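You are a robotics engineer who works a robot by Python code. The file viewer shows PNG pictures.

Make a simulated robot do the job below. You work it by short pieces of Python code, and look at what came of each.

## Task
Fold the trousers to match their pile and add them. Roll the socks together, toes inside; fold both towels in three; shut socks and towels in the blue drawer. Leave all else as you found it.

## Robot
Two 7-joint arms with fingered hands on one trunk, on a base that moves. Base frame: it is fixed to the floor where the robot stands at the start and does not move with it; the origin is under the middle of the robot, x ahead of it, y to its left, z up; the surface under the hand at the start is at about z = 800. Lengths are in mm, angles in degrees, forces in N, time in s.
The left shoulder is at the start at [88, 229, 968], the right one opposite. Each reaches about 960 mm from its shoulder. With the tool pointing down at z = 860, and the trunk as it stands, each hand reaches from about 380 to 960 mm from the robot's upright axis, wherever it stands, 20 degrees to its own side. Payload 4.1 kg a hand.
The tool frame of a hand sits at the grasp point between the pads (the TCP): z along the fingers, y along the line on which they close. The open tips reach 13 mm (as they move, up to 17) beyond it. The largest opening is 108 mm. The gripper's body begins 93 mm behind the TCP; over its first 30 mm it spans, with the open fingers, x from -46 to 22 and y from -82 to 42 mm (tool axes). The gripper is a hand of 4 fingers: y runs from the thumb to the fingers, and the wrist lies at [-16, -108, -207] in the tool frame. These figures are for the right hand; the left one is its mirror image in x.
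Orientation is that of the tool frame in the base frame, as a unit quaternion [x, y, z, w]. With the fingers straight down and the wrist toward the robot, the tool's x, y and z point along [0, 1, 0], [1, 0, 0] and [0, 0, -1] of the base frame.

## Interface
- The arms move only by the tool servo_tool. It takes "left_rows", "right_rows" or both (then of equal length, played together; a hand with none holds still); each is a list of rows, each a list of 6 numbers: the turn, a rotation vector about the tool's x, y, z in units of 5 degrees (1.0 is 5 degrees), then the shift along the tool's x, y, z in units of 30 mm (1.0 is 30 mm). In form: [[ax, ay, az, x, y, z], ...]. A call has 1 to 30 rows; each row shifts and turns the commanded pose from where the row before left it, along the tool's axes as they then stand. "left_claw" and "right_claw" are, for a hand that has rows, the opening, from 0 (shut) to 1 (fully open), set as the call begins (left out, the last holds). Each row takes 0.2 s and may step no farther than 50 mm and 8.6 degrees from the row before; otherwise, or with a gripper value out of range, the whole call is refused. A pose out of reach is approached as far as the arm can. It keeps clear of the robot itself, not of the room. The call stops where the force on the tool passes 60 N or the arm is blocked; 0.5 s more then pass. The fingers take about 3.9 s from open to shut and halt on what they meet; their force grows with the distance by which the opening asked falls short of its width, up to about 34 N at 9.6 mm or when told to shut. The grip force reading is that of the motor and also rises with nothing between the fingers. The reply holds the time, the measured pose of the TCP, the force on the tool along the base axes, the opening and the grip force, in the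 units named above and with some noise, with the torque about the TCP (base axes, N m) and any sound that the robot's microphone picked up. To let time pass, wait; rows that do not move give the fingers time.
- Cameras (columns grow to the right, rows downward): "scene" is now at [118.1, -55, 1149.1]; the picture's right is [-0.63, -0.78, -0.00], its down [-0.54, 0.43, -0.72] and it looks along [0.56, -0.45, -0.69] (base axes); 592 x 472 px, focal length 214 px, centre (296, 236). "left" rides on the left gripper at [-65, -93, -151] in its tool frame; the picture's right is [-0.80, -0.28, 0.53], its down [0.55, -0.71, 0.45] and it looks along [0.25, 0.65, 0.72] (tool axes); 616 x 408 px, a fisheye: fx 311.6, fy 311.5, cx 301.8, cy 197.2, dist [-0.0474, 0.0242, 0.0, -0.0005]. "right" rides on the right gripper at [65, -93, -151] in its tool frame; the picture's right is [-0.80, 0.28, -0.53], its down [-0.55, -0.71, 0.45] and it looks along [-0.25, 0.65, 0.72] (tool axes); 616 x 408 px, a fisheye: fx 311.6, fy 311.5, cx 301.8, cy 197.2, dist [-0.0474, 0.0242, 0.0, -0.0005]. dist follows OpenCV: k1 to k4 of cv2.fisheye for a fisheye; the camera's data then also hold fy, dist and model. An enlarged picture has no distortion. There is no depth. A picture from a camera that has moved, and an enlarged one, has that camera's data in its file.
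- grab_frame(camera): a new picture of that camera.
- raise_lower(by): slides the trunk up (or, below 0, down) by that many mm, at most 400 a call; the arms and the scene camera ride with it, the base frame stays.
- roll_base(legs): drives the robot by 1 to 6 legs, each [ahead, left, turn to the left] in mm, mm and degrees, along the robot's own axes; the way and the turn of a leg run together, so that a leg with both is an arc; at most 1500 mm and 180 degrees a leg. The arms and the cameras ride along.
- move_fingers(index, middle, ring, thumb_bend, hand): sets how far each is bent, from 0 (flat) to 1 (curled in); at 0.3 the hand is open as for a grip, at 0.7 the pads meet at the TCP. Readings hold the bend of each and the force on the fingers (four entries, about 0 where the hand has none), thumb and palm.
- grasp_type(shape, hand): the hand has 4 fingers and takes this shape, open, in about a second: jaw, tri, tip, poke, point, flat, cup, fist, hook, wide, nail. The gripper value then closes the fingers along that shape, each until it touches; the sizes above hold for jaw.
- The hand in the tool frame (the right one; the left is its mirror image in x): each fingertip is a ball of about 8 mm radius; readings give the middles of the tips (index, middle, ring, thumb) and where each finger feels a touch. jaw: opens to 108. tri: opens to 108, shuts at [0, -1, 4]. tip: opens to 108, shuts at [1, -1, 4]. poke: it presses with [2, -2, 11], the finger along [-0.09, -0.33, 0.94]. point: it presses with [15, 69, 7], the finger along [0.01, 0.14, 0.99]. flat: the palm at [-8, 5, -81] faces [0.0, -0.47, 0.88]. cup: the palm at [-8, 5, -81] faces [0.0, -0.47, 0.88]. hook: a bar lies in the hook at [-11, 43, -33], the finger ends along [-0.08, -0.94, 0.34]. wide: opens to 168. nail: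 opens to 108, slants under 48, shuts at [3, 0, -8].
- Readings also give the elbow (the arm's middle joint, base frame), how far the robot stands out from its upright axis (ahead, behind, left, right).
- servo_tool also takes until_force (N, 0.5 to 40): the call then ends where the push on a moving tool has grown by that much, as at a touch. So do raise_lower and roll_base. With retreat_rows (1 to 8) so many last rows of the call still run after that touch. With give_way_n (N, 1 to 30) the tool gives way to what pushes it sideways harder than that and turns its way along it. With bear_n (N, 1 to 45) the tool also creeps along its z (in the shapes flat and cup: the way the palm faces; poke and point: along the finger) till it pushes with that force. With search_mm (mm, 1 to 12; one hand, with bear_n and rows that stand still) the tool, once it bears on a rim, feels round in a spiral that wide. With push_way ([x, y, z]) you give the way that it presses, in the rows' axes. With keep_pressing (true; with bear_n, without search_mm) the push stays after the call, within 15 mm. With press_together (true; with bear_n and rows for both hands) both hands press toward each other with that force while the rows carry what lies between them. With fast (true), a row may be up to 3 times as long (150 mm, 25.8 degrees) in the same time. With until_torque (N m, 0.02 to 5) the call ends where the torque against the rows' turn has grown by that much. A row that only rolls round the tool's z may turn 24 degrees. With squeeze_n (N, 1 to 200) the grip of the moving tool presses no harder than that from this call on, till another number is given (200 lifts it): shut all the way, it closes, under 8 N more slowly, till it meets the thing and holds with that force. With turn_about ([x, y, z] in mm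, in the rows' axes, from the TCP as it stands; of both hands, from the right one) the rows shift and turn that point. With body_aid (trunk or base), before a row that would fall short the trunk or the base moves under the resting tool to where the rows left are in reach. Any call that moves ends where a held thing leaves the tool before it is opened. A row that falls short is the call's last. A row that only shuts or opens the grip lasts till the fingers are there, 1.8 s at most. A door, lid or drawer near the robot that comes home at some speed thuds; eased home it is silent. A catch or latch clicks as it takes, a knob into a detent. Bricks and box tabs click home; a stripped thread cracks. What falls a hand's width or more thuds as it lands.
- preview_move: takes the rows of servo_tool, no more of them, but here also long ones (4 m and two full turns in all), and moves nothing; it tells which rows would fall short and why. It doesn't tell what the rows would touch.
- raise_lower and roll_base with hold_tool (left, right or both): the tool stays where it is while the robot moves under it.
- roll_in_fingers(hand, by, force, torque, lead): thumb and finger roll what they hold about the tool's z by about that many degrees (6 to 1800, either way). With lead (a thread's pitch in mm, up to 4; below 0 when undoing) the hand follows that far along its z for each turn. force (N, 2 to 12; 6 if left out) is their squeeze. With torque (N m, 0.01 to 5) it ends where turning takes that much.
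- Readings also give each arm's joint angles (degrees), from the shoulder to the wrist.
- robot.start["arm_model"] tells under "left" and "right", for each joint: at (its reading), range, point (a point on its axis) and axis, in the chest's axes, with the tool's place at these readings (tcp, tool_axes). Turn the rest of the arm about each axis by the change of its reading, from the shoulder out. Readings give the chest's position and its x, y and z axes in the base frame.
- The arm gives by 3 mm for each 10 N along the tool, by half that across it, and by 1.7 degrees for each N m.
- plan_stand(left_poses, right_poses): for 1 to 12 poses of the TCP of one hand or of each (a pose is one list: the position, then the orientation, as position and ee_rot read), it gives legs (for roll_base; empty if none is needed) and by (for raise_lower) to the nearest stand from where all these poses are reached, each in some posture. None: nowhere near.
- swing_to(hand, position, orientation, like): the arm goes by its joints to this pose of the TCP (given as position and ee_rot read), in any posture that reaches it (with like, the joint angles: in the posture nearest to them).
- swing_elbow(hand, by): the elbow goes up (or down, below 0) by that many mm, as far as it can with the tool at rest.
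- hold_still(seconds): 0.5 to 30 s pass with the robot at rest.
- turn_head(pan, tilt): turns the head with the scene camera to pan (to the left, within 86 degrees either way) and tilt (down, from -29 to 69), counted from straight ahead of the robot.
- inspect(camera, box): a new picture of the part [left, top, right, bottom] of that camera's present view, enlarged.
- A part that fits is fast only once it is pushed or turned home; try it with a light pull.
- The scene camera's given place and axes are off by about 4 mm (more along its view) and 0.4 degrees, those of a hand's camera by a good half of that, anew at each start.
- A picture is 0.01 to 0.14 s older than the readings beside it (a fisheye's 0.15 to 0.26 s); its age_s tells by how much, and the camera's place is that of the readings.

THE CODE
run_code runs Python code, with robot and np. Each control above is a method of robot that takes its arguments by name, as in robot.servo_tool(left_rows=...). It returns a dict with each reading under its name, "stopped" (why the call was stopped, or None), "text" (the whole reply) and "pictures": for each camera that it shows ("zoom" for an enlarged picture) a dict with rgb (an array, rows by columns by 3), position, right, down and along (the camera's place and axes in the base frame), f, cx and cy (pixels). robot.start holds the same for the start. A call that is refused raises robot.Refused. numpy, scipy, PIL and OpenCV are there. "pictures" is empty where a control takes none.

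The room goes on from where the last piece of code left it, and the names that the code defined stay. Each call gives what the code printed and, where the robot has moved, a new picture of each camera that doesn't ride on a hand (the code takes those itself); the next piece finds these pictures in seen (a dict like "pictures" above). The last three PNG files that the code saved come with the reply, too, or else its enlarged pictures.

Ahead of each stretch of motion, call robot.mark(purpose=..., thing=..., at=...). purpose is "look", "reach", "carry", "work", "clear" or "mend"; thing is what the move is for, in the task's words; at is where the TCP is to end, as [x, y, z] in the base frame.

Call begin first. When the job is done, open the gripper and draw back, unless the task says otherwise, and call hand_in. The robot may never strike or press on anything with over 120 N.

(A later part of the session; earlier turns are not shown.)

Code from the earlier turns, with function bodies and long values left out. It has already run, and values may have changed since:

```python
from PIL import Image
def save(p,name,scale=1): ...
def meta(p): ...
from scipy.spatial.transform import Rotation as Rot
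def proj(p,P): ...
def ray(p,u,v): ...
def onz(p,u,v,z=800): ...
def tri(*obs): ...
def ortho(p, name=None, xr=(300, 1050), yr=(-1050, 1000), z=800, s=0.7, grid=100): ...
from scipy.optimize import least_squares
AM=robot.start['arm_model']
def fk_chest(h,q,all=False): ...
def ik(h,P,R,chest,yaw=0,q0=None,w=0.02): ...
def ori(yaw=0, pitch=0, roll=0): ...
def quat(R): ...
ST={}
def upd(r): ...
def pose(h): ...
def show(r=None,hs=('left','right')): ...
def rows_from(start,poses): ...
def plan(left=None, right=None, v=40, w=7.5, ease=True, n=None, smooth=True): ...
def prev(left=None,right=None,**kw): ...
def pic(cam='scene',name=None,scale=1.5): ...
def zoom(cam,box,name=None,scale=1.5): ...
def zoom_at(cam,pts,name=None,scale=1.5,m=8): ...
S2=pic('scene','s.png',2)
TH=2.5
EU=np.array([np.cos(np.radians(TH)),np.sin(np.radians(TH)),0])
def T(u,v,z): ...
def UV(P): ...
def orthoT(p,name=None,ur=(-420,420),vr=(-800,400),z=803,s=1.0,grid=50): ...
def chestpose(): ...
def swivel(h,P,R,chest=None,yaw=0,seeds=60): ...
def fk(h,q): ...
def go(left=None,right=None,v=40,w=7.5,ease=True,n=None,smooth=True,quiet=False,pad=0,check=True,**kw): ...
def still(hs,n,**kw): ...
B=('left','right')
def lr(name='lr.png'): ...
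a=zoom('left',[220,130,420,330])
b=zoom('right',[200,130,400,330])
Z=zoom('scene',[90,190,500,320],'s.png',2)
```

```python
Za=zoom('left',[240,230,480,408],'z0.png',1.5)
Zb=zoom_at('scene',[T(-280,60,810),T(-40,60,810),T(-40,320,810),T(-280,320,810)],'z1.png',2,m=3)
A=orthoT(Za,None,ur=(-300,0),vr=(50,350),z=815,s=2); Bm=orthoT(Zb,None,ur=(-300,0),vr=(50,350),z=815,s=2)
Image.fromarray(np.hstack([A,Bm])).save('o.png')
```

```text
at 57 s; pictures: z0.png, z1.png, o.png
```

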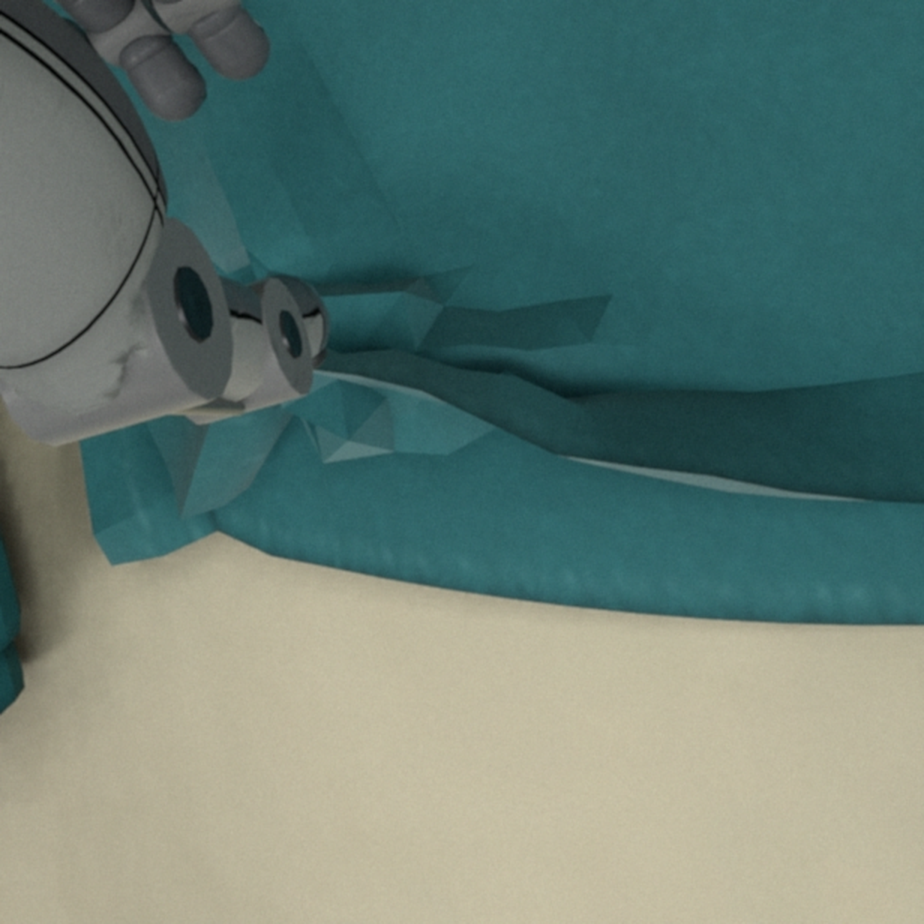

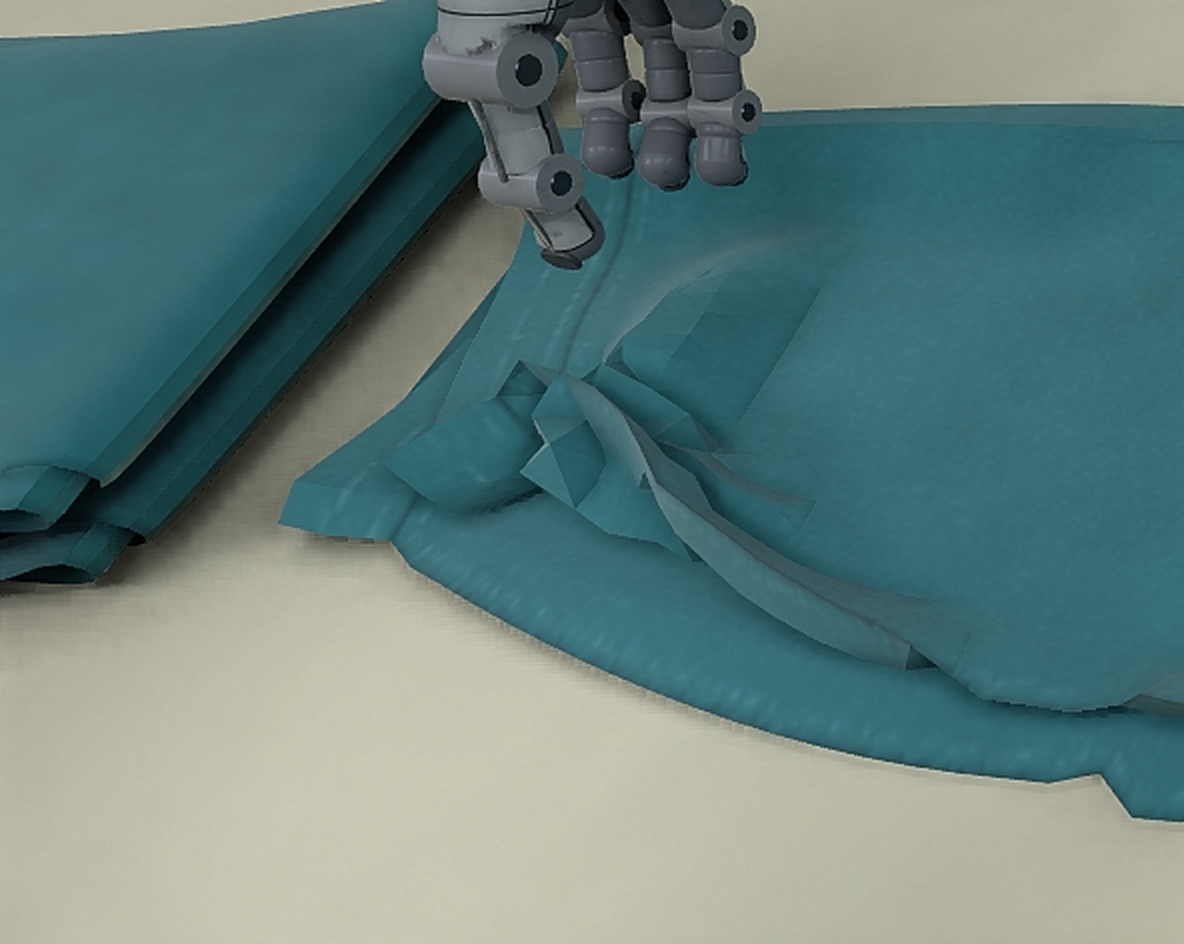

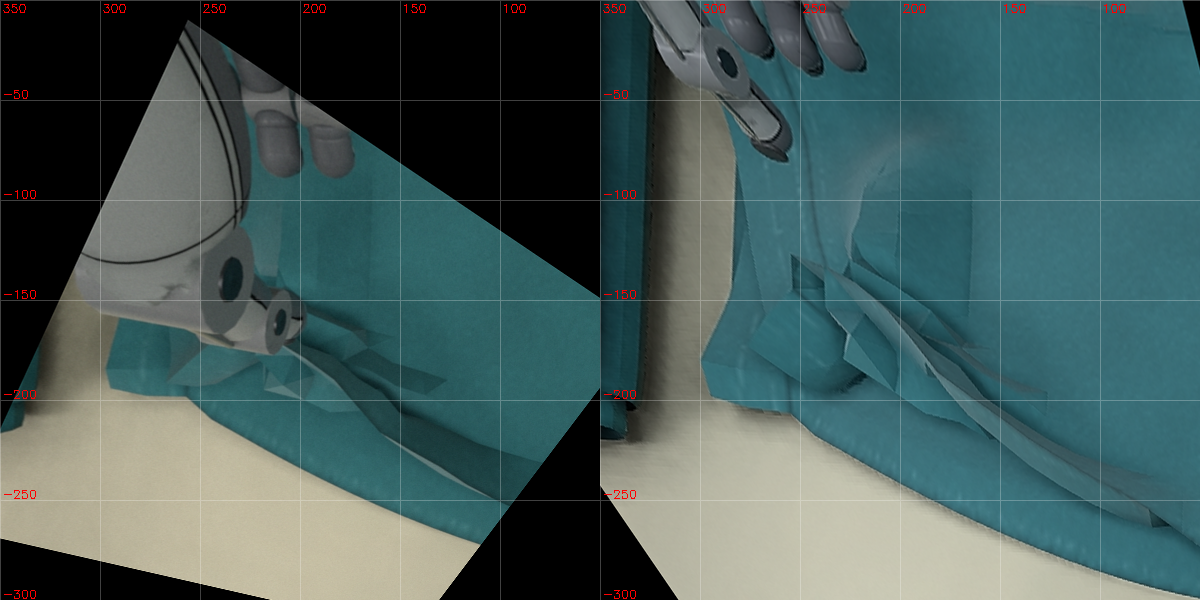

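```python
Rl=ori(TH+4,-28)
go(left=[(T(-135,190,850),Rl),(T(-138,192,833),Rl),(T(-160,198,832),Rl),(T(-255,228,831.5),Rl),(T(-265,228,850),Rl),(T(-262,215,900),ori(TH+4,-20))],v=16)
lr();
Zb=zoom_at('scene',[T(-280,60,810),T(-40,60,810),T(-40,320,810),T(-280,320,810)],'z1.png',2,m=3)
```

```text
> left joints allow a turn about the tool's z of: [10.0, -340.0]
l [415.4 603.1 900. ] yaw 6.1 z [-0.34 -0.04 -0.94] F [-3.6, -1.8, -0.9] w 45.2 gf 0.0 q [23, 95, -19, 104, -91, 76, -153] el [80.0, 758.0, 1128.0]
t 61.4 base [-61.9, 140.7, -0.3] chest [-60.7, 143.1, 1087.5]
at 61 s; pictures: scene, lr.png, z1.png
```

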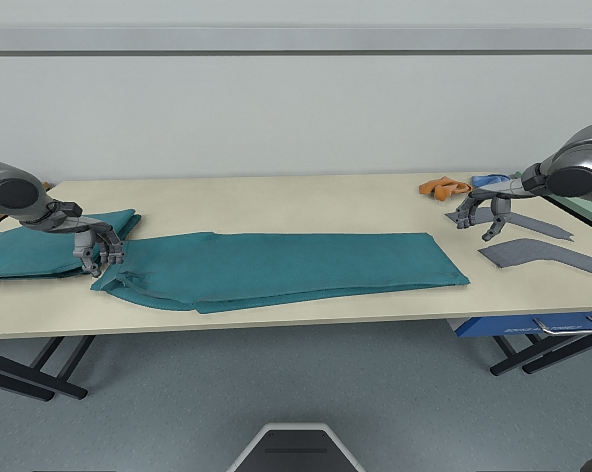

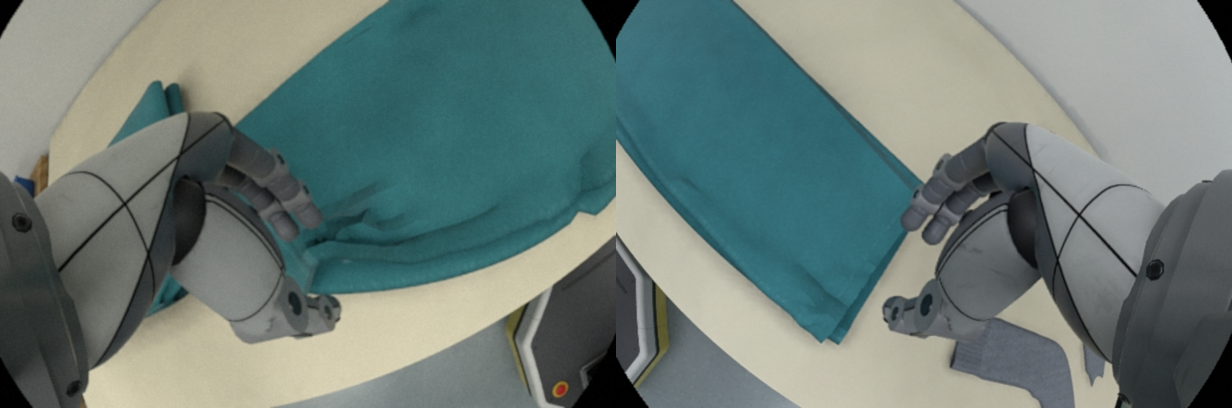

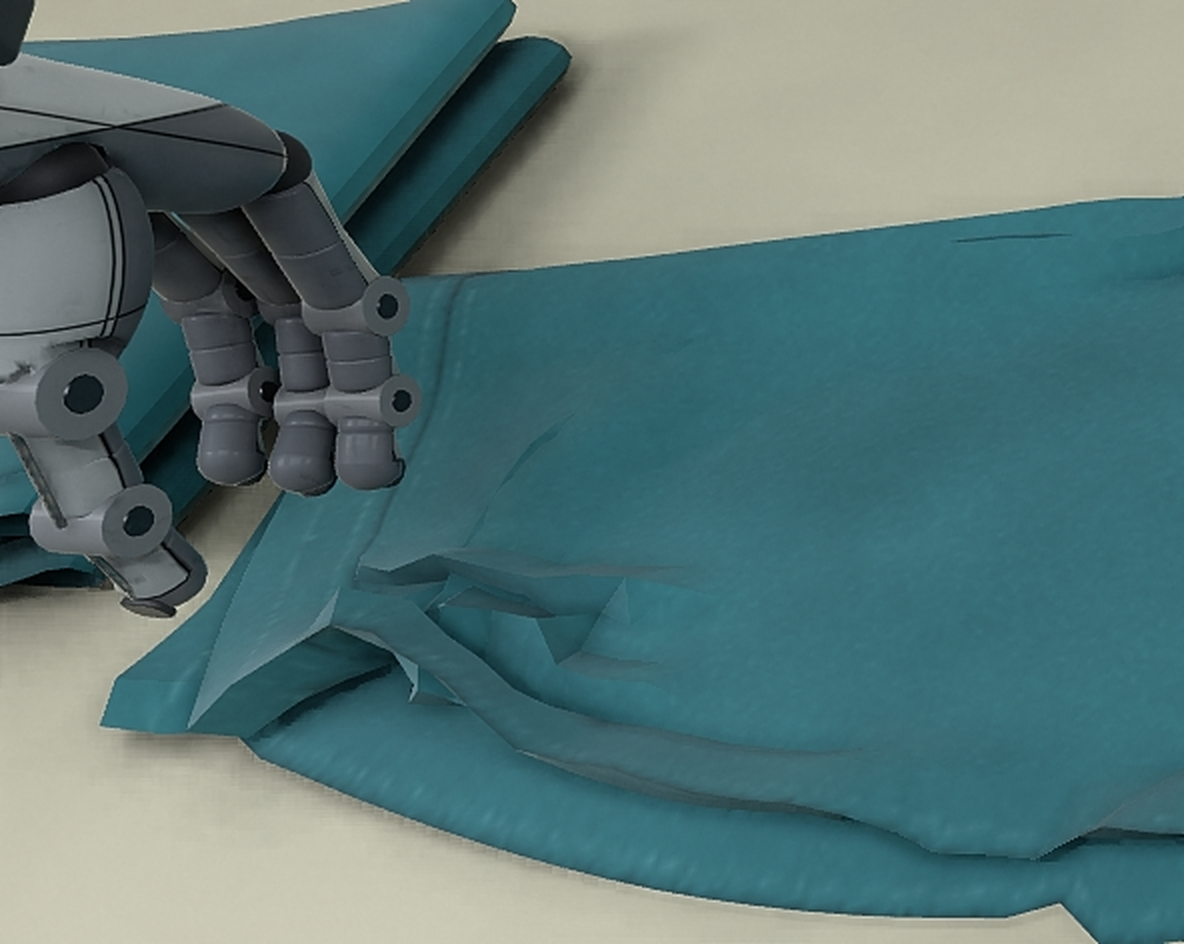

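```python
Z=zoom('scene',[70,190,500,330],'s.png',2); orthoT(Z,'o.png',ur=(-400,150),s=1.2,z=808);
Za=zoom('left',[270,150,470,310],'z0.png',1.5)
print(ST['stands out'])
```

```text
[630.0, 290.0, 680.0, 680.0]
at 61 s; pictures: s.png, o.png, z0.png
```

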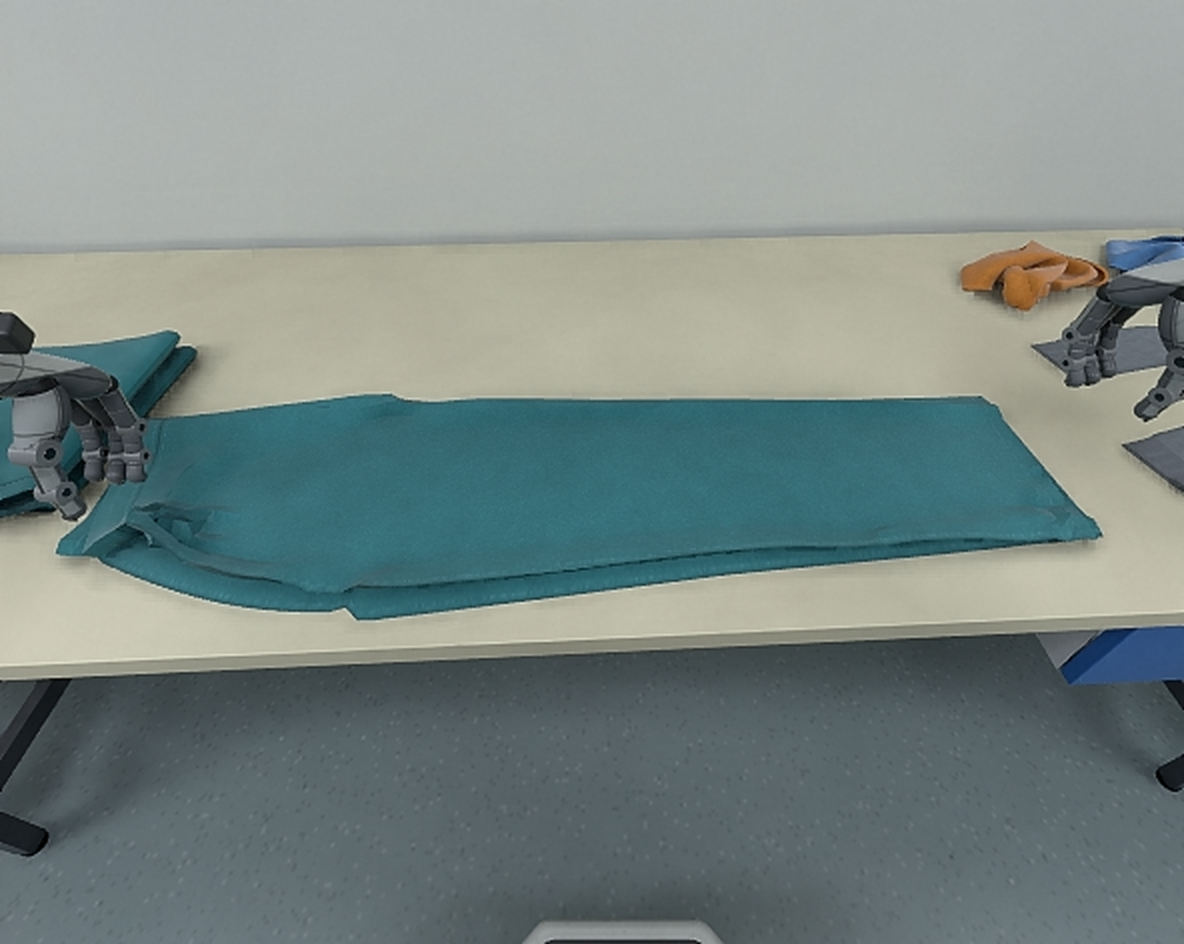

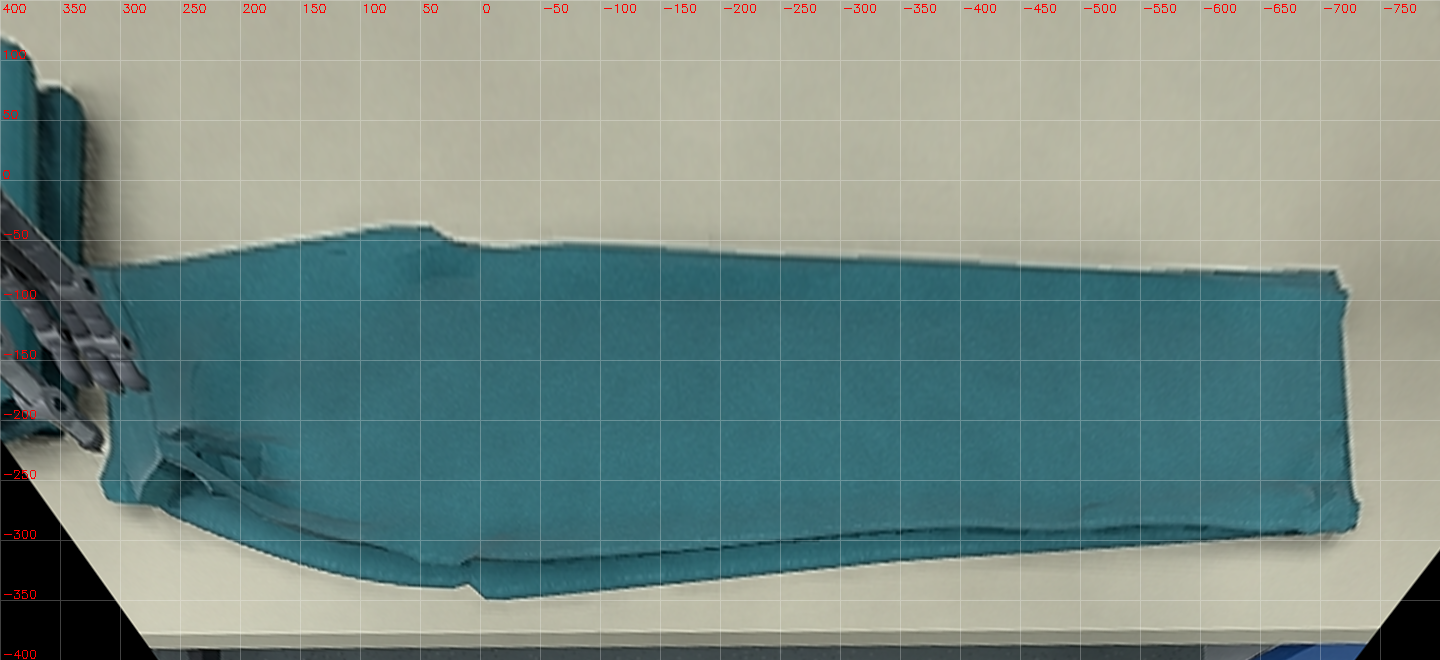

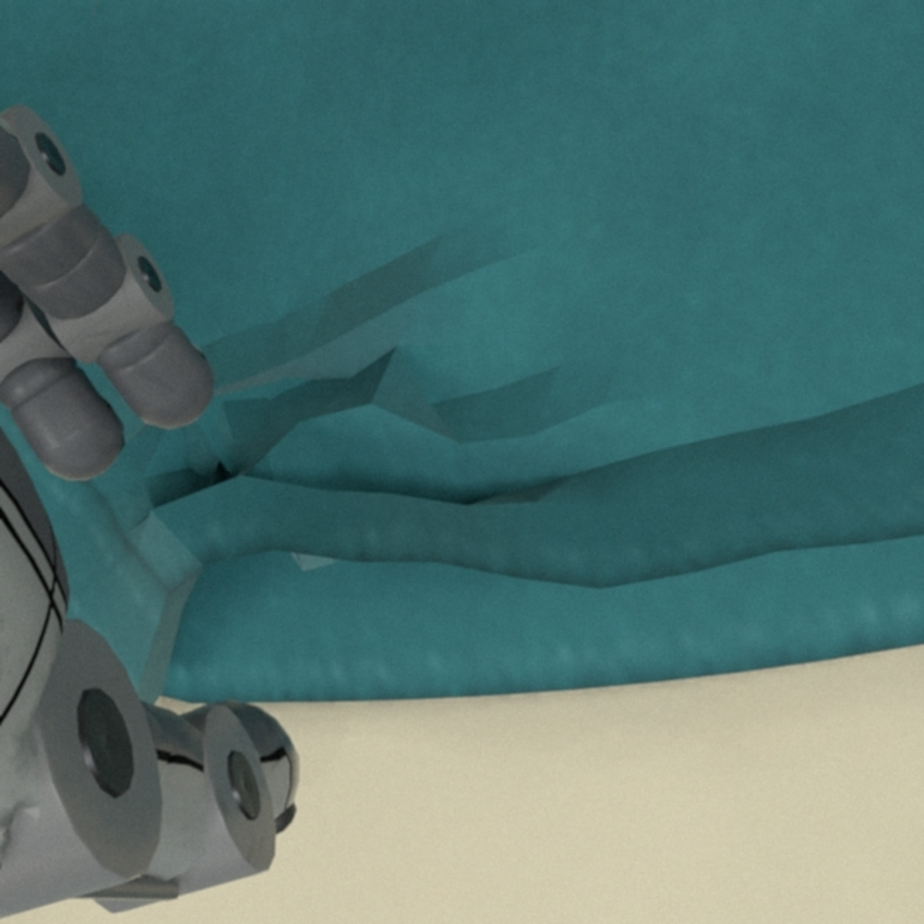

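```python
QN=np.array([45,55,-25,95,60,-70,20.])
def ikn(h,P,R,chest,yaw,q0=None):
    C=Rot.from_euler('z',yaw,degrees=True).as_matrix()
    Pc=C.T@(np.array(P)-np.array(chest)); Rc=C.T@R
    rg=np.array(AM[h]['range']); W=np.array([1,1.5,1.5,0,.5,1,.3])*0.02
    def f(q):
        Tt,A=fk_chest(h,q)
        return np.r_[Tt-Pc,300*Rot.from_matrix(A@Rc.T).as_rotvec(),W*(q-QN)]
    s=least_squares(f,np.clip(QN if q0 is None else q0,rg[:,0]+3.1,rg[:,1]-3.1),bounds=(rg[:,0]+3,rg[:,1]-3))
    Tt,A,pts=fk_chest(h,s.x,True)
    pts=pts@C.T+chest; Tt=C@Tt+chest; A=C@A; sx=1 if h=='right' else -1
    tl=lambda x,y,z: Tt+A@np.array([sx*x,y,z])
    caps=[(pts[1],pts[3],55),(pts[3],pts[5],50),(pts[5],tl(-10,-30,-100),45),(tl(-10,20,-80),tl(-8,0,-15),35),(tl(65,-93,-151),tl(60,-100,-170),28)]
    return s.x,float(np.linalg.norm(s.fun[:6])),pts,caps
def segd(a,b,c,d):
    t=np.linspace(0,1,15)[:,None]; A=a+(b-a)*t; Bb=c+(d-c)*t
    return np.linalg.norm(A[:,None]-Bb[None],axis=2).min()
def both(l,r,chest,yaw,tag=''):
    ql,el,pl_,cl=ikn('left',*l,np.array(chest,float),yaw); qr,er,pr,cr=ikn('right',*r,np.array(chest,float),yaw)
    d=min(segd(a,b,c,e)-r1-r2 for a,b,r1 in cl for c,e,r2 in cr)
    print(tag,'L',ql.round().astype(int).tolist(),round(el),'elb',pl_[3].round().astype(int).tolist(),'| R',qr.round().astype(int).tolist(),round(er),'elb',pr[3].round().astype(int).tolist(),'| gap',round(d))
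print('hem fold, facing')
for by,v,ph in ((-150,-700,0),(-150,-600,0),(200,-160,25),(200,-50,35),(0,-700,0),(0,-50,35)):
    both((T(-105,v,830),ori(-90,ph)),(T(-268,v,830),ori(90,-ph)),[-20,by,1085],0,f'Lfar {by} {v}')
    both((T(-268,v,830),ori(-90,ph)),(T(-105,v,830),ori(90,-ph)),[-20,by,1085],0,f'Rfar {by} {v}')
print('parallel +90')
for bx,by,hd in ((0,-430,0),(0,-550,0),(0,-500,20),(0,-600,30),(30,-650,45)):
  for dv,ph in ((0,0),(0,30),(200,-30)):
    both((T(-268,-700+dv,830),ori(92,ph)),(T(-105,-700+dv,830),ori(92,ph)),[bx,by,1085],hd,f'{bx,by,hd} dv{dv} p{ph}')
```

```text
hem fold, facing
Lfar -150 -700 L [66, 11, -47, 80, 73, -76, -21] 0 elb [423, 67, 953] | R [35, 56, -29, 133, 90, -78, -21] 0 elb [259, -675, 934] | gap 75
Rfar -150 -700 L [58, 16, -55, 114, 62, -78, 5] 0 elb [400, 108, 907] | R [51, 44, -34, 99, 91, -83, -38] 0 elb [351, -596, 949] | gap 68
Lfar -150 -600 L [60, 23, -44, 93, 78, -78, -23] 0 elb [411, 156, 939] | R [43, 44, -39, 133, 78, -79, -8] 0 elb [319, -605, 909] | gap 75
Rfar -150 -600 L [52, 28, -50, 125, 68, -80, 2] 0 elb [377, 200, 899] | R [55, 35, -39, 99, 84, -80, -29] 0 elb [382, -537, 940] | gap 68
Lfar 200 -160 L [44, 37, -32, 102, 98, -64, -41] 0 elb [337, 622, 893] | R [62, 25, -57, 124, 72, -99, 12] 0 elb [414, -105, 949] | gap 77
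Rfar 200 -160 L [29, 44, -33, 134, 83, -58, -21] 0 elb [252, 676, 854] | R [67, 19, -51, 90, 71, -97, -15] 0 elb [430, -57, 973] | gap 70
Lfar 200 -50 L [37, 47, -24, 96, 119, -67, -59] 0 elb [286, 687, 899] | R [73, 6, -63, 104, 73, -104, 15] 0 elb [427, 35, 980] | gap 77
Rfar 200 -50 L [16, 56, -17, 129, 114, -56, -49] 0 elb [164, 748, 883] | R [77, -1, -54, 66, 65, -101, -16] 0 elb [419, 89, 1002] | gap 71
Lfar 0 -700 L [80, -11, -44, 46, 70, -69, -30] 0 elb [395, 55, 1009] | R [22, 72, -15, 124, 106, -77, -44] 0 elb [170, -589, 988] | gap 75
Rfar 0 -700 L [67, -4, -58, 89, 59, -73, 4] 0 elb [395, 118, 937] | R [46, 55, -27, 92, 101, -88, -54] 0 elb [304, -509, 973] | gap 68
Lfar 0 -50 L [36, 59, -19, 74, 134, -87, -78] 0 elb [258, 541, 954] | R [107, -20, -83, 51, 103, -76, 0] 1 elb [340, 42, 1122] | gap 74
Rfar 0 -50 L [6, 74, -6, 107, 144, -73, -79] 0 elb [103, 607, 980] | R [103, -20, -81, 31, 99, -74, -20] 64 elb [347, 36, 1101] | gap 55
parallel +90
(0, -430, 0) dv0 p0 L [145, 1, -142, 126, 140, -39, 169] 0 elb [309, -405, 1354] | R [63, 16, -47, 89, 75, -77, -21] 0 elb [438, -680, 944] | gap -23
(0, -430, 0) dv0 p30 L [9, -20, -27, 101, -95, -112, 72] 87 elb [144, -336, 738] | R [50, 21, -39, 93, 90, -57, -38] 0 elb [396, -736, 881] | gap 23
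(0, -430, 0) dv200 p-30 L [27, 69, -23, 141, 80, -112, 157] 6 elb [213, 153, 977] | R [101, -20, -78, 28, 98, -74, -26] 40 elb [368, -396, 1096] | gap -22
(0, -550, 0) dv0 p0 L [74, 64, -79, 135, 83, -112, 169] 76 elb [364, -46, 1107] | R [71, 1, -48, 70, 71, -73, -22] 0 elb [436, -686, 969] | gap -20
(0, -550, 0) dv0 p30 L [14, -20, -13, 105, -95, -112, 63] 11 elb [179, -452, 745] | R [57, 7, -42, 80, 83, -53, -36] 0 elb [412, -755, 894] | gap -19
(0, -550, 0) dv200 p-30 L [10, 87, -13, 133, 81, -95, 138] 0 elb [126, 71, 1062] | R [105, -20, -83, 36, 101, -62, -16] 117 elb [364, -511, 1109] | gap 19
(0, -500, 20) dv0 p0 L [90, 27, -86, 114, 87, -112, 169] 55 elb [351, -85, 1117] | R [54, 32, -41, 102, 70, -76, -8] 0 elb [505, -711, 927] | gap -45
(0, -500, 20) dv0 p30 L [14, -20, -39, 93, -85, -112, 73] 73 elb [129, -361, 748] | R [39, 36, -32, 107, 80, -50, -24] 0 elb [455, -779, 864] | gap 25
(0, -500, 20) dv200 p-30 L [49, 54, -43, 124, 73, -112, 142] 0 elb [150, 85, 971] | R [95, -10, -71, 21, 90, -79, -24] 16 elb [396, -382, 1085] | gap -31
(0, -600, 30) dv0 p0 L [89, 28, -88, 117, 78, -112, 169] 0 elb [272, -128, 1114] | R [54, 33, -40, 98, 65, -75, -2] 0 elb [535, -723, 929] | gap -23
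(0, -600, 30) dv0 p30 L [23, -20, -37, 88, -77, -112, 71] 32 elb [144, -422, 765] | R [38, 36, -32, 106, 69, -47, -15] 0 elb [493, -799, 860] | gap -3
(0, -600, 30) dv200 p-30 L [54, 45, -43, 106, 67, -111, 121] 0 elb [105, -21, 965] | R [94, -5, -73, 21, 90, -75, -19] 47 elb [400, -432, 1086] | gap -14
(30, -650, 45) dv0 p0 L [89, 18, -86, 111, 70, -112, 156] 0 elb [213, -165, 1093] | R [44, 45, -35, 110, 62, -75, 9] 0 elb [599, -734, 923] | gap -23
(30, -650, 45) dv0 p30 L [27, -20, -48, 84, -67, -112, 73] 25 elb [140, -435, 776] | R [25, 46, -25, 116, 57, -44, -1] 0 elb [552, -818, 855] | gap -6
(30, -650, 45) dv200 p-30 L [63, 30, -47, 90, 61, -109, 107] 0 elb [94, -101, 969] | R [90, 5, -73, 21, 90, -78, -15] 18 elb [442, -414, 1084] | gap -28
at 61 s; pictures: none, as the robot has not moved
```

```python
print('pick up V')
for bx,by,hd in ((0,-50,0),(0,-200,0),(-20,-200,20),(-20,-330,25),(0,-400,35)):
  for ph in (0,25):
    both((T(-290,-360,830),ori(47,ph)),(T(-95,-360,830),ori(137,ph)),[bx,by,1085],hd,f'{bx,by,hd} p{ph}')
print('turn, high')
for a in (0,30,60,90,120,150,180):
    c=T(-150,-300,1520); Rz=Rot.from_euler('z',-a,degrees=True).as_matrix()
    both((c+Rz@(-100*EU),ori(47-a)),(c+Rz@(100*EU),ori(137-a)),[-20,0+a*1.2,1420],0,f'{a}')
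print('lay')
for bx,by,hd in ((0,1000,0),(0,1150,0),(30,1100,0),(0,1250,-20),(0,1350,-25)):
  for ph,dv,z in ((25,0,880),(0,-250,1130)):
    both((T(20,680+dv,z),ori(-133,ph)),(T(-175,680+dv,z),ori(-43,ph)),[bx,by,1135],hd,f'{bx,by,hd} p{ph}')
print(onz(S2,177,327,0),onz(S2,160,315,0))
```

```text
pick up V
(0, -50, 0) p0 L [88, 35, -90, 141, 75, -112, 169] 31 elb [463, 272, 1115] | R [71, 13, -44, 70, 97, -98, -70] 0 elb [454, -264, 986] | gap 66
(0, -50, 0) p25 L [4, -16, -51, 117, -81, -112, 53] 0 elb [113, 59, 727] | R [71, 9, -36, 47, 112, -103, -84] 0 elb [453, -244, 986] | gap 59
(0, -200, 0) p0 L [74, 56, -87, 141, 63, -112, 149] 83 elb [397, 265, 1083] | R [91, -14, -39, 21, 90, -93, -88] 4 elb [407, -219, 1071] | gap 19
(0, -200, 0) p25 L [4, 1, -40, 136, -67, -112, 46] 0 elb [119, 26, 704] | R [83, -11, -18, 21, 91, -99, -92] 28 elb [424, -255, 1039] | gap 92
(-20, -200, 20) p0 L [78, 39, -87, 140, 52, -112, 141] 0 elb [276, 297, 1065] | R [68, 21, -40, 69, 93, -93, -63] 0 elb [498, -301, 984] | gap 111
(-20, -200, 20) p25 L [18, -2, -52, 122, -55, -112, 53] 0 elb [103, 49, 727] | R [66, 20, -33, 53, 112, -93, -77] 0 elb [495, -305, 974] | gap 130
(-20, -330, 25) p0 L [56, 46, -66, 135, 36, -112, 108] 0 elb [139, 236, 968] | R [80, 6, -36, 36, 86, -90, -74] 0 elb [463, -278, 1037] | gap 111
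(-20, -330, 25) p25 L [27, 20, -51, 128, -30, -112, 65] 0 elb [82, 85, 767] | R [79, 5, -15, 21, 91, -94, -88] 11 elb [467, -283, 1036] | gap 133
(0, -400, 35) p0 L [48, 35, -52, 126, 26, -111, 83] 0 elb [75, 141, 896] | R [75, 14, -36, 44, 86, -87, -65] 0 elb [502, -308, 1020] | gap 111
(0, -400, 35) p25 L [33, 27, -54, 126, -18, -104, 70] 0 elb [39, 75, 804] | R [76, 13, -25, 25, 102, -88, -84] 0 elb [503, -307, 1029] | gap 145
turn, high
0 L [130, 53, -77, 123, 113, -112, 139] 0 elb [311, 361, 1718] | R [116, 12, -53, 22, 125, -112, -81] 40 elb [399, -114, 1607] | gap 3
30 L [111, 58, -56, 130, 98, -112, 111] 0 elb [346, 455, 1636] | R [99, 26, -32, 57, 107, -106, -41] 0 elb [440, -207, 1543] | gap 116
60 L [90, 53, -33, 127, 87, -111, 75] 0 elb [390, 499, 1529] | R [88, 42, -31, 90, 102, -96, -5] 0 elb [423, -296, 1503] | gap 116
90 L [86, 50, -31, 114, 89, -98, 39] 0 elb [401, 527, 1500] | R [83, 53, -28, 112, 93, -97, 31] 0 elb [389, -329, 1495] | gap 116
120 L [89, 40, -32, 92, 98, -94, 2] 0 elb [428, 503, 1503] | R [86, 58, -29, 126, 88, -108, 66] 0 elb [371, -312, 1516] | gap 116
150 L [99, 25, -33, 59, 105, -103, -36] 0 elb [441, 420, 1540] | R [104, 64, -49, 132, 96, -112, 102] 0 elb [336, -273, 1608] | gap 116
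180 L [115, 8, -38, 21, 109, -112, -76] 40 elb [397, 319, 1599] | R [126, 61, -74, 128, 110, -112, 133] 0 elb [301, -186, 1701] | gap 28
lay
(0, 1000, 0) p25 L [79, 19, -50, 22, 124, -112, -105] 10 elb [469, 1237, 1099] | R [19, -20, -54, 95, -68, -112, 69] 37 elb [186, 924, 807] | gap 39
(0, 1000, 0) p0 L [107, -1, -26, 21, 91, -107, -80] 43 elb [424, 1070, 1252] | R [106, 65, -70, 139, 95, -112, 135] 0 elb [352, 544, 1326] | gap 27
(0, 1150, 0) p25 L [80, 3, -16, 21, 91, -108, -97] 25 elb [457, 1296, 1088] | R [15, -12, -45, 113, -68, -112, 54] 0 elb [178, 1018, 782] | gap 46
(0, 1150, 0) p0 L [110, -9, -27, 21, 91, -93, -75] 102 elb [395, 1168, 1246] | R [82, 86, -50, 141, 85, -112, 112] 1 elb [252, 586, 1256] | gap 53
(30, 1100, 0) p25 L [73, 12, -32, 37, 109, -108, -90] 0 elb [490, 1312, 1055] | R [11, -18, -50, 109, -75, -112, 56] 0 elb [179, 1008, 789] | gap 39
(30, 1100, 0) p0 L [110, -7, -25, 21, 91, -99, -75] 61 elb [430, 1127, 1250] | R [98, 81, -62, 141, 94, -112, 121] 25 elb [309, 566, 1297] | gap 51
(0, 1250, -20) p25 L [66, 25, -31, 49, 112, -96, -80] 0 elb [526, 1391, 1032] | R [25, -4, -55, 113, -48, -112, 58] 0 elb [166, 1008, 796] | gap 110
(0, 1250, -20) p0 L [105, 4, -32, 21, 91, -91, -69] 84 elb [444, 1192, 1246] | R [77, 62, -45, 123, 67, -112, 89] 0 elb [184, 664, 1189] | gap 69
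(0, 1350, -25) p25 L [72, 19, -28, 33, 107, -95, -84] 0 elb [528, 1390, 1061] | R [32, 11, -56, 119, -31, -112, 66] 0 elb [155, 986, 823] | gap 130
(0, 1350, -25) p0 L [104, 4, -34, 21, 91, -83, -66] 120 elb [438, 1252, 1241] | R [69, 55, -34, 110, 56, -111, 69] 0 elb [155, 760, 1134] | gap 69
[ 326.29752467 1203.08254978    0.        ] [ 324.08911727 1370.38161485    0.        ]
at 61 s; pictures: none, as the robot has not moved
```

```python
robot.mark(purpose='reach',thing='trousers',at=T(-117,-690,815).tolist())
go(left=[(T(-190,60,1010),ori(0,0))],right=[(T(-230,-640,960),ori(50,0))],v=45)
show(robot.roll_base(legs=[[40,-290,0]]))
tgt=T(-117,-640,980)
qb,e,pts,_=ikn('left',tgt,ori(-88),*chestpose()); print(qb.round(),e)
qa=np.array(ST['left_joint angles'])
for s in np.linspace(0,1,9):
    P,A,pts=fk('left',qa+(qb-qa)*s); print('   ',P.round(0),A[:,2].round(2),pts[3].round(0))
```

```text
> left joints allow a turn about the tool's z of: [20.0, -330.0]
  > right joints allow a turn about the tool's z of: [160.0, -170.0]
l [ 493.8  452.4 1010.3] yaw 0.4 z [ 0.  0. -1.] F [-0.8, 0.0, -3.2] w 45.2 gf 0.0 q [54, 78, -24, 114, -107, 89, -136] el [200.0, 721.0, 1104.0]
r [ 483.9 -249.6  960.3] yaw 50.3 z [-0.  0. -1.] F [-2.1, -0.6, -2.7] w 47.2 gf 0.0 q [32, 90, -18, 118, 107, -64, -14] el [108.0, -468.0, 1114.0]
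t 63.3 base [-61.9, 140.7, -0.3] chest [-60.2, 142.6, 1087.5]
l [ 533.7  168.3 1010.4] yaw 0.5 z [-0.  0. -1.] F [-1.6, 0.2, -1.7] w 45.2 gf 0.0 q [53, 78, -24, 114, -107, 89, -136] el [239.0, 437.0, 1104.0]
r [ 525.1 -534.   959.8] yaw 50.4 z [-0.    0.01 -1.  ] F [-0.1, -0.7, -0.6] w 47.2 gf 0.0 q [32, 90, -18, 118, 107, -64, -14] el [149.0, -752.0, 1114.0]
t 65.7 base [-23.2, -143.3, 0.2] chest [-19.7, -142.5, 1087.5]
[ 76.  22. -42.  92.  85. -83. -11.] 0.006776206086910115
    [ 531.  172. 1013.] [ 0.01 -0.   -1.  ] [ 238.  439. 1103.]
    [ 508.    7. 1083.] [-0.16 -0.65 -0.74] [ 276.  417. 1083.]
    [ 486.  -77. 1223.] [-0.35 -0.94 -0.06] [ 312.  389. 1066.]
    [ 524.  -74. 1358.] [-0.23 -0.73  0.64] [ 346.  356. 1054.]
    [ 630.  -41. 1409.] [ 0.26 -0.31  0.91] [ 376.  317. 1045.]
    [ 746.  -46. 1349.] [ 0.82 -0.06  0.58] [ 401.  274. 1039.]
    [ 795. -109. 1212.] [ 0.99 -0.07 -0.13] [ 422.  228. 1037.]
    [ 736. -194. 1069.] [ 0.63 -0.14 -0.77] [ 437.  179. 1038.]
    [ 597. -244.  980.] [ 0. -0. -1.] [ 445.  129. 1040.]
at 66 s; pictures: scene
```

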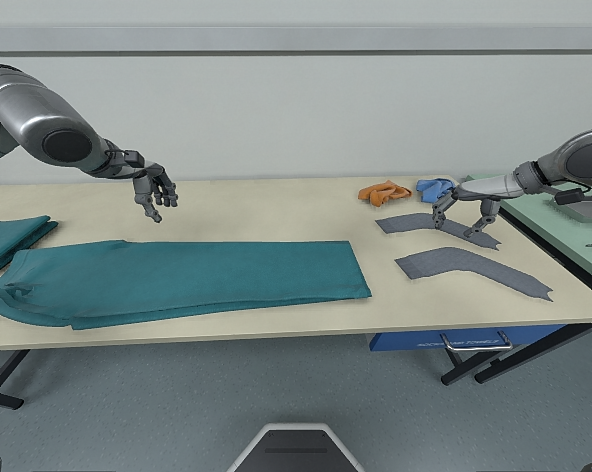

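```python
try:
    show(robot.swing_to(hand='left',position=T(-117,-660,950).tolist(),orientation=quat(ori(-88)),like=[72,20,-42,88,82,-80,-15]))
    go(right=[(T(-266,-690,890),ori(92))],left=[(T(-117,-688,890),ori(-88))],v=40)
    a,b=lr()
    A=orthoT(a,None,ur=(-350,0),vr=(-850,-550),z=808,s=1.8); Bm=orthoT(b,None,ur=(-350,0),vr=(-850,-550),z=808,s=1.8)
    Image.fromarray(np.hstack([A,Bm])).save('o.png')
except (robot.Refused,RuntimeError) as e: print('refused',e)
```

```text
l [ 598.2 -265.   949.6] yaw -87.8 z [-0. -0. -1.] F [0.2, -0.1, -0.9] w 45.2 gf 0.0 q [74, 20, -43, 91, 81, -82, -10] el [442.0, 114.0, 1019.0]
r [ 524.9 -533.6  960.2] yaw 50.4 z [-0.  0. -1.] F [-1.5, -0.6, -1.7] w 47.2 gf 0.2 q [32, 90, -17, 118, 107, -64, -13] el [149.0, -752.0, 1115.0]
t 70.0 base [-23.2, -143.2, 0.2] chest [-19.0, -143.4, 1087.4]
  > left joints allow a turn about the tool's z of: [70.0, -70.0]
  > right joints allow a turn about the tool's z of: [30.0, -90.0]
l [ 598.8 -292.3  890.3] yaw -87.8 z [ 0.  0. -1.] F [-1.5, -1.8, -2.0] w 45.2 gf 0.1 q [70, 16, -47, 88, 76, -77, -12] el [434.0, 94.0, 989.0]
r [ 450.3 -300.8  890. ] yaw 91.8 z [-0.  0. -1.] F [-0.4, -1.0, -0.4] w 47.2 gf 0.2 q [46, 64, -33, 134, 100, -73, -19] el [281.0, -682.0, 1008.0]
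t 72.7 base [-23.2, -143.1, 0.2] chest [-18.7, -143.0, 1087.4]
at 73 s; pictures: scene, lr.png, o.png
```

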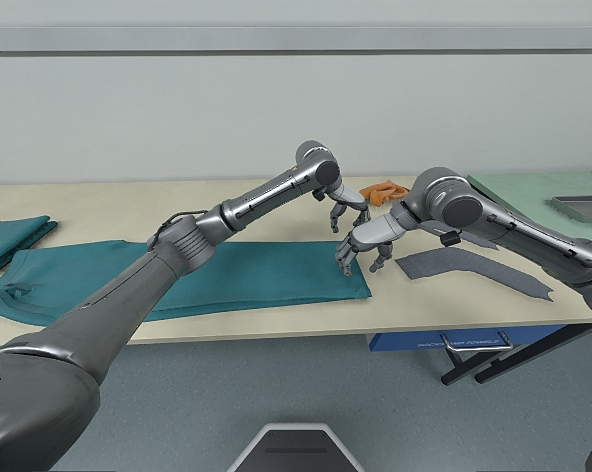

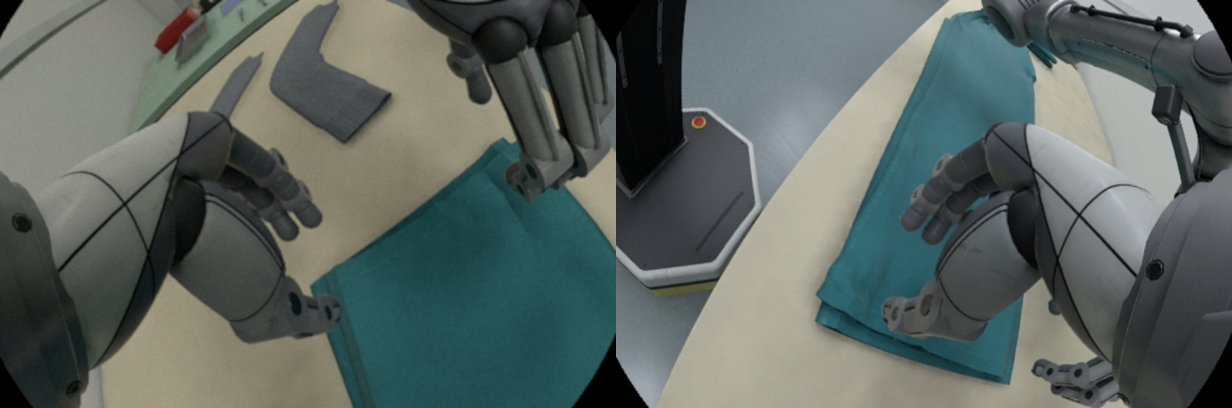

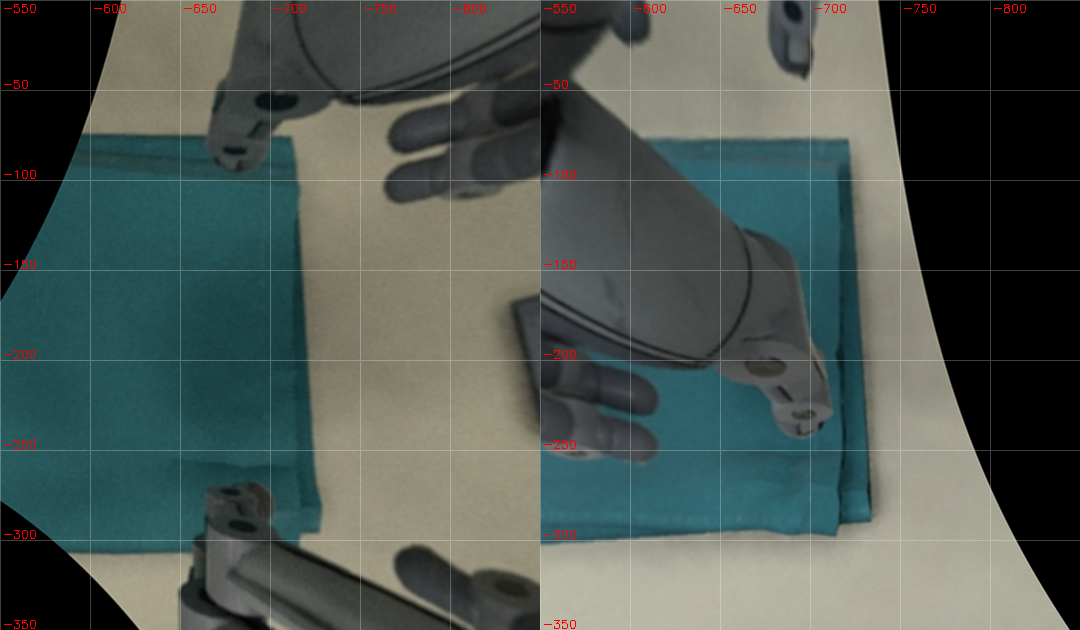

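```python
go(left=[(T(-115,-682,826),ori(-88))],right=[(T(-268,-684,826),ori(92))],v=25,quiet=True)
still(B,4,bear_n=6)
still(B,9,bear_n=6,left_claw=0,right_claw=0,squeeze_n=12)
a,b=lr()
```

```text
> left joints allow a turn about the tool's z of: [60.0, -80.0]
  > right joints allow a turn about the tool's z of: [40.0, -90.0]
l [ 601.1 -285.9  816.9] yaw -88.3 z [ 0. -0. -1.] F [-2.0, 0.3, 3.8] w 47.0 gf 0.1 q [64, 15, -50, 86, 73, -72, -17] el [419.0, 99.0, 949.0]
r [ 448.  -295.2  817.3] yaw 92.3 z [ 0.  0. -1.] F [-0.2, -0.4, -0.4] w 47.2 gf 0.0 q [40, 60, -39, 133, 90, -70, -22] el [267.0, -677.0, 966.0]
t 75.6 base [-23.2, -143.1, 0.2] chest [-19.2, -142.8, 1087.5]
    left finger forces [0.0, 0.0, 0.0, 0.0, 0.0, 0.1] tips [[-7.5, 29.6, 4.6], [10.3, 31.1, 3.0], [26.6, 30.9, -0.4], [2.9, -30.7, 3.5]]
    right finger forces [0.0, 0.0, 0.0, 0.1, 0.1, 0.1] tips [[8.0, 30.2, 4.6], [-9.8, 30.5, 3.8], [-27.1, 30.8, -0.3], [-2.5, -30.8, 3.0]]
  > left joints allow a turn about the tool's z of: [60.0, -80.0]
  > right joints allow a turn about the tool's z of: [40.0, -90.0]
l [ 600.3 -285.9  816.7] yaw -88.4 z [-0.  0. -1.] F [-1.7, -0.4, 4.0] w 0.0 gf 11.8 q [65, 15, -50, 86, 73, -73, -17] el [419.0, 99.0, 949.0]
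r [ 449.1 -294.3  818. ] yaw 92.3 z [ 0.01  0.   -1.  ] F [0.8, 1.5, 6.5] w 0.0 gf 12.2 q [40, 60, -39, 133, 90, -70, -23] el [268.0, -677.0, 966.0]
t 80.3 base [-23.2, -143.1, 0.2] chest [-19.8, -142.4, 1087.4]
    left finger forces [0.0, 0.0, 0.1, 0.0, 0.0, 0.0] tips [[-8.1, 3.7, 4.5], [9.9, 2.5, 4.2], [26.6, -0.6, 1.2], [-1.0, -11.2, 4.6]]
    right finger forces [0.0, 0.0, 0.0, 0.0, 0.0, 0.0] tips [[8.8, 6.9, 5.9], [-9.4, 7.5, 4.1], [-27.7, 2.8, 1.2], [1.1, -11.3, 4.0]]
at 80 s; pictures: scene, lr.png
```

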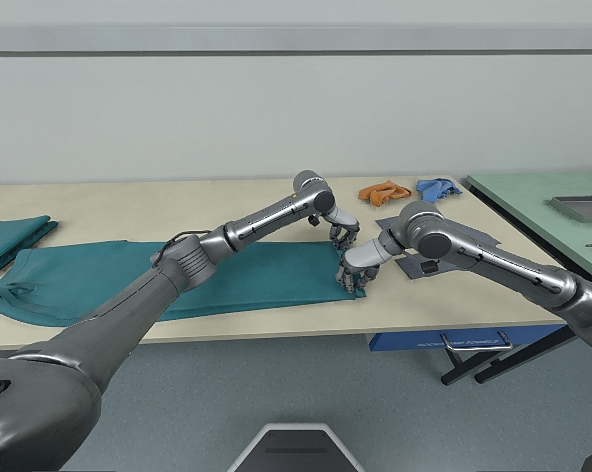

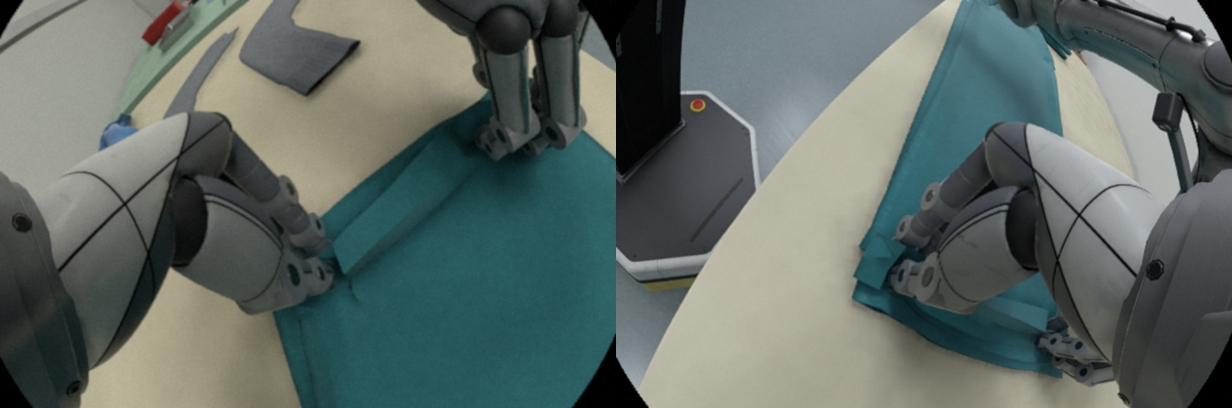

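```python
robot.mark(purpose='work',thing='trousers',at=T(-118,-600,930).tolist())
go(left=[(T(-115,-672,850),None),(T(-118,-590,935),None)],right=[(T(-268,-674,850),None),(T(-271,-592,935),None)],v=25)
a,b=lr(); Z=zoom('scene',[200,180,420,330],'s.png',1.5)
```

```text
> left joints allow a turn about the tool's z of: [150.0, -80.0]
  > right joints allow a turn about the tool's z of: [30.0, -90.0]
l [ 594.1 -194.   931.9] yaw -88.4 z [-0.  0. -1.] F [-1.6, -1.6, -2.2] w 0.0 gf 11.9 q [68, 27, -40, 99, 83, -83, -13] el [428.0, 174.0, 997.0]
r [ 441.1 -203.9  930.9] yaw 92.3 z [ 0.  0. -1.] F [0.2, -1.4, -1.2] w 0.0 gf 11.7 q [58, 52, -39, 135, 94, -76, -3] el [356.0, -614.0, 1013.0]
t 82.6 base [-23.2, -143.2, 0.2] chest [-18.4, -142.3, 1087.4]
at 83 s; pictures: scene, lr.png, s.png
```

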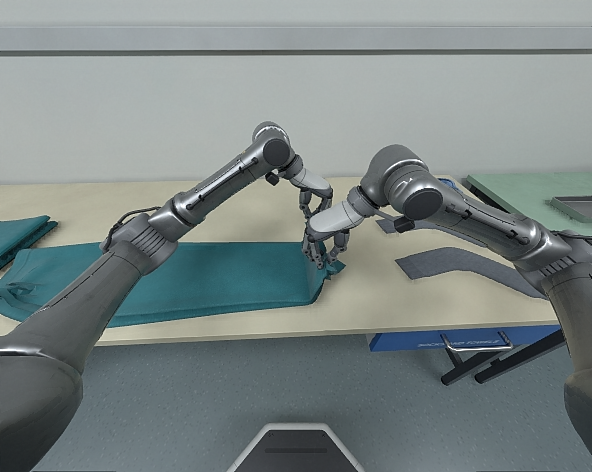

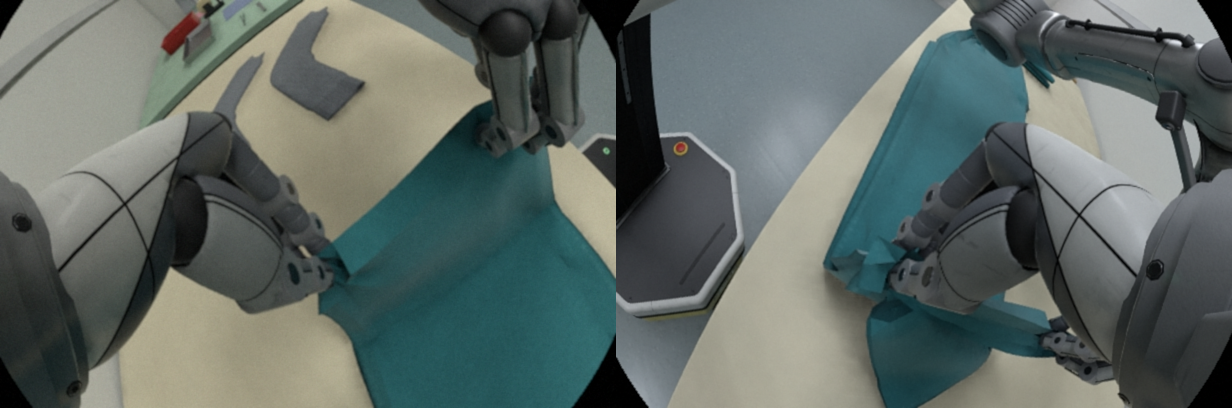

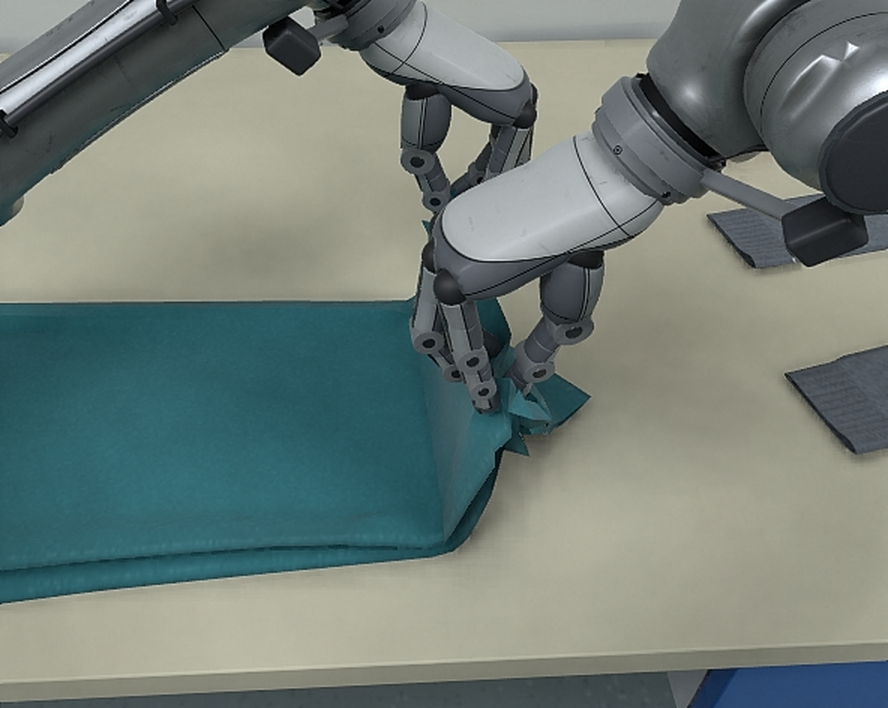

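```python
zoom('right',[180,200,480,408],'z0.png',1.5); zoom('left',[260,60,580,360],'z1.png',1.5); zoom('scene',[290,230,360,315],'z2.png',1.5);
```

```text
at 83 s; pictures: z0.png, z1.png, z2.png
```

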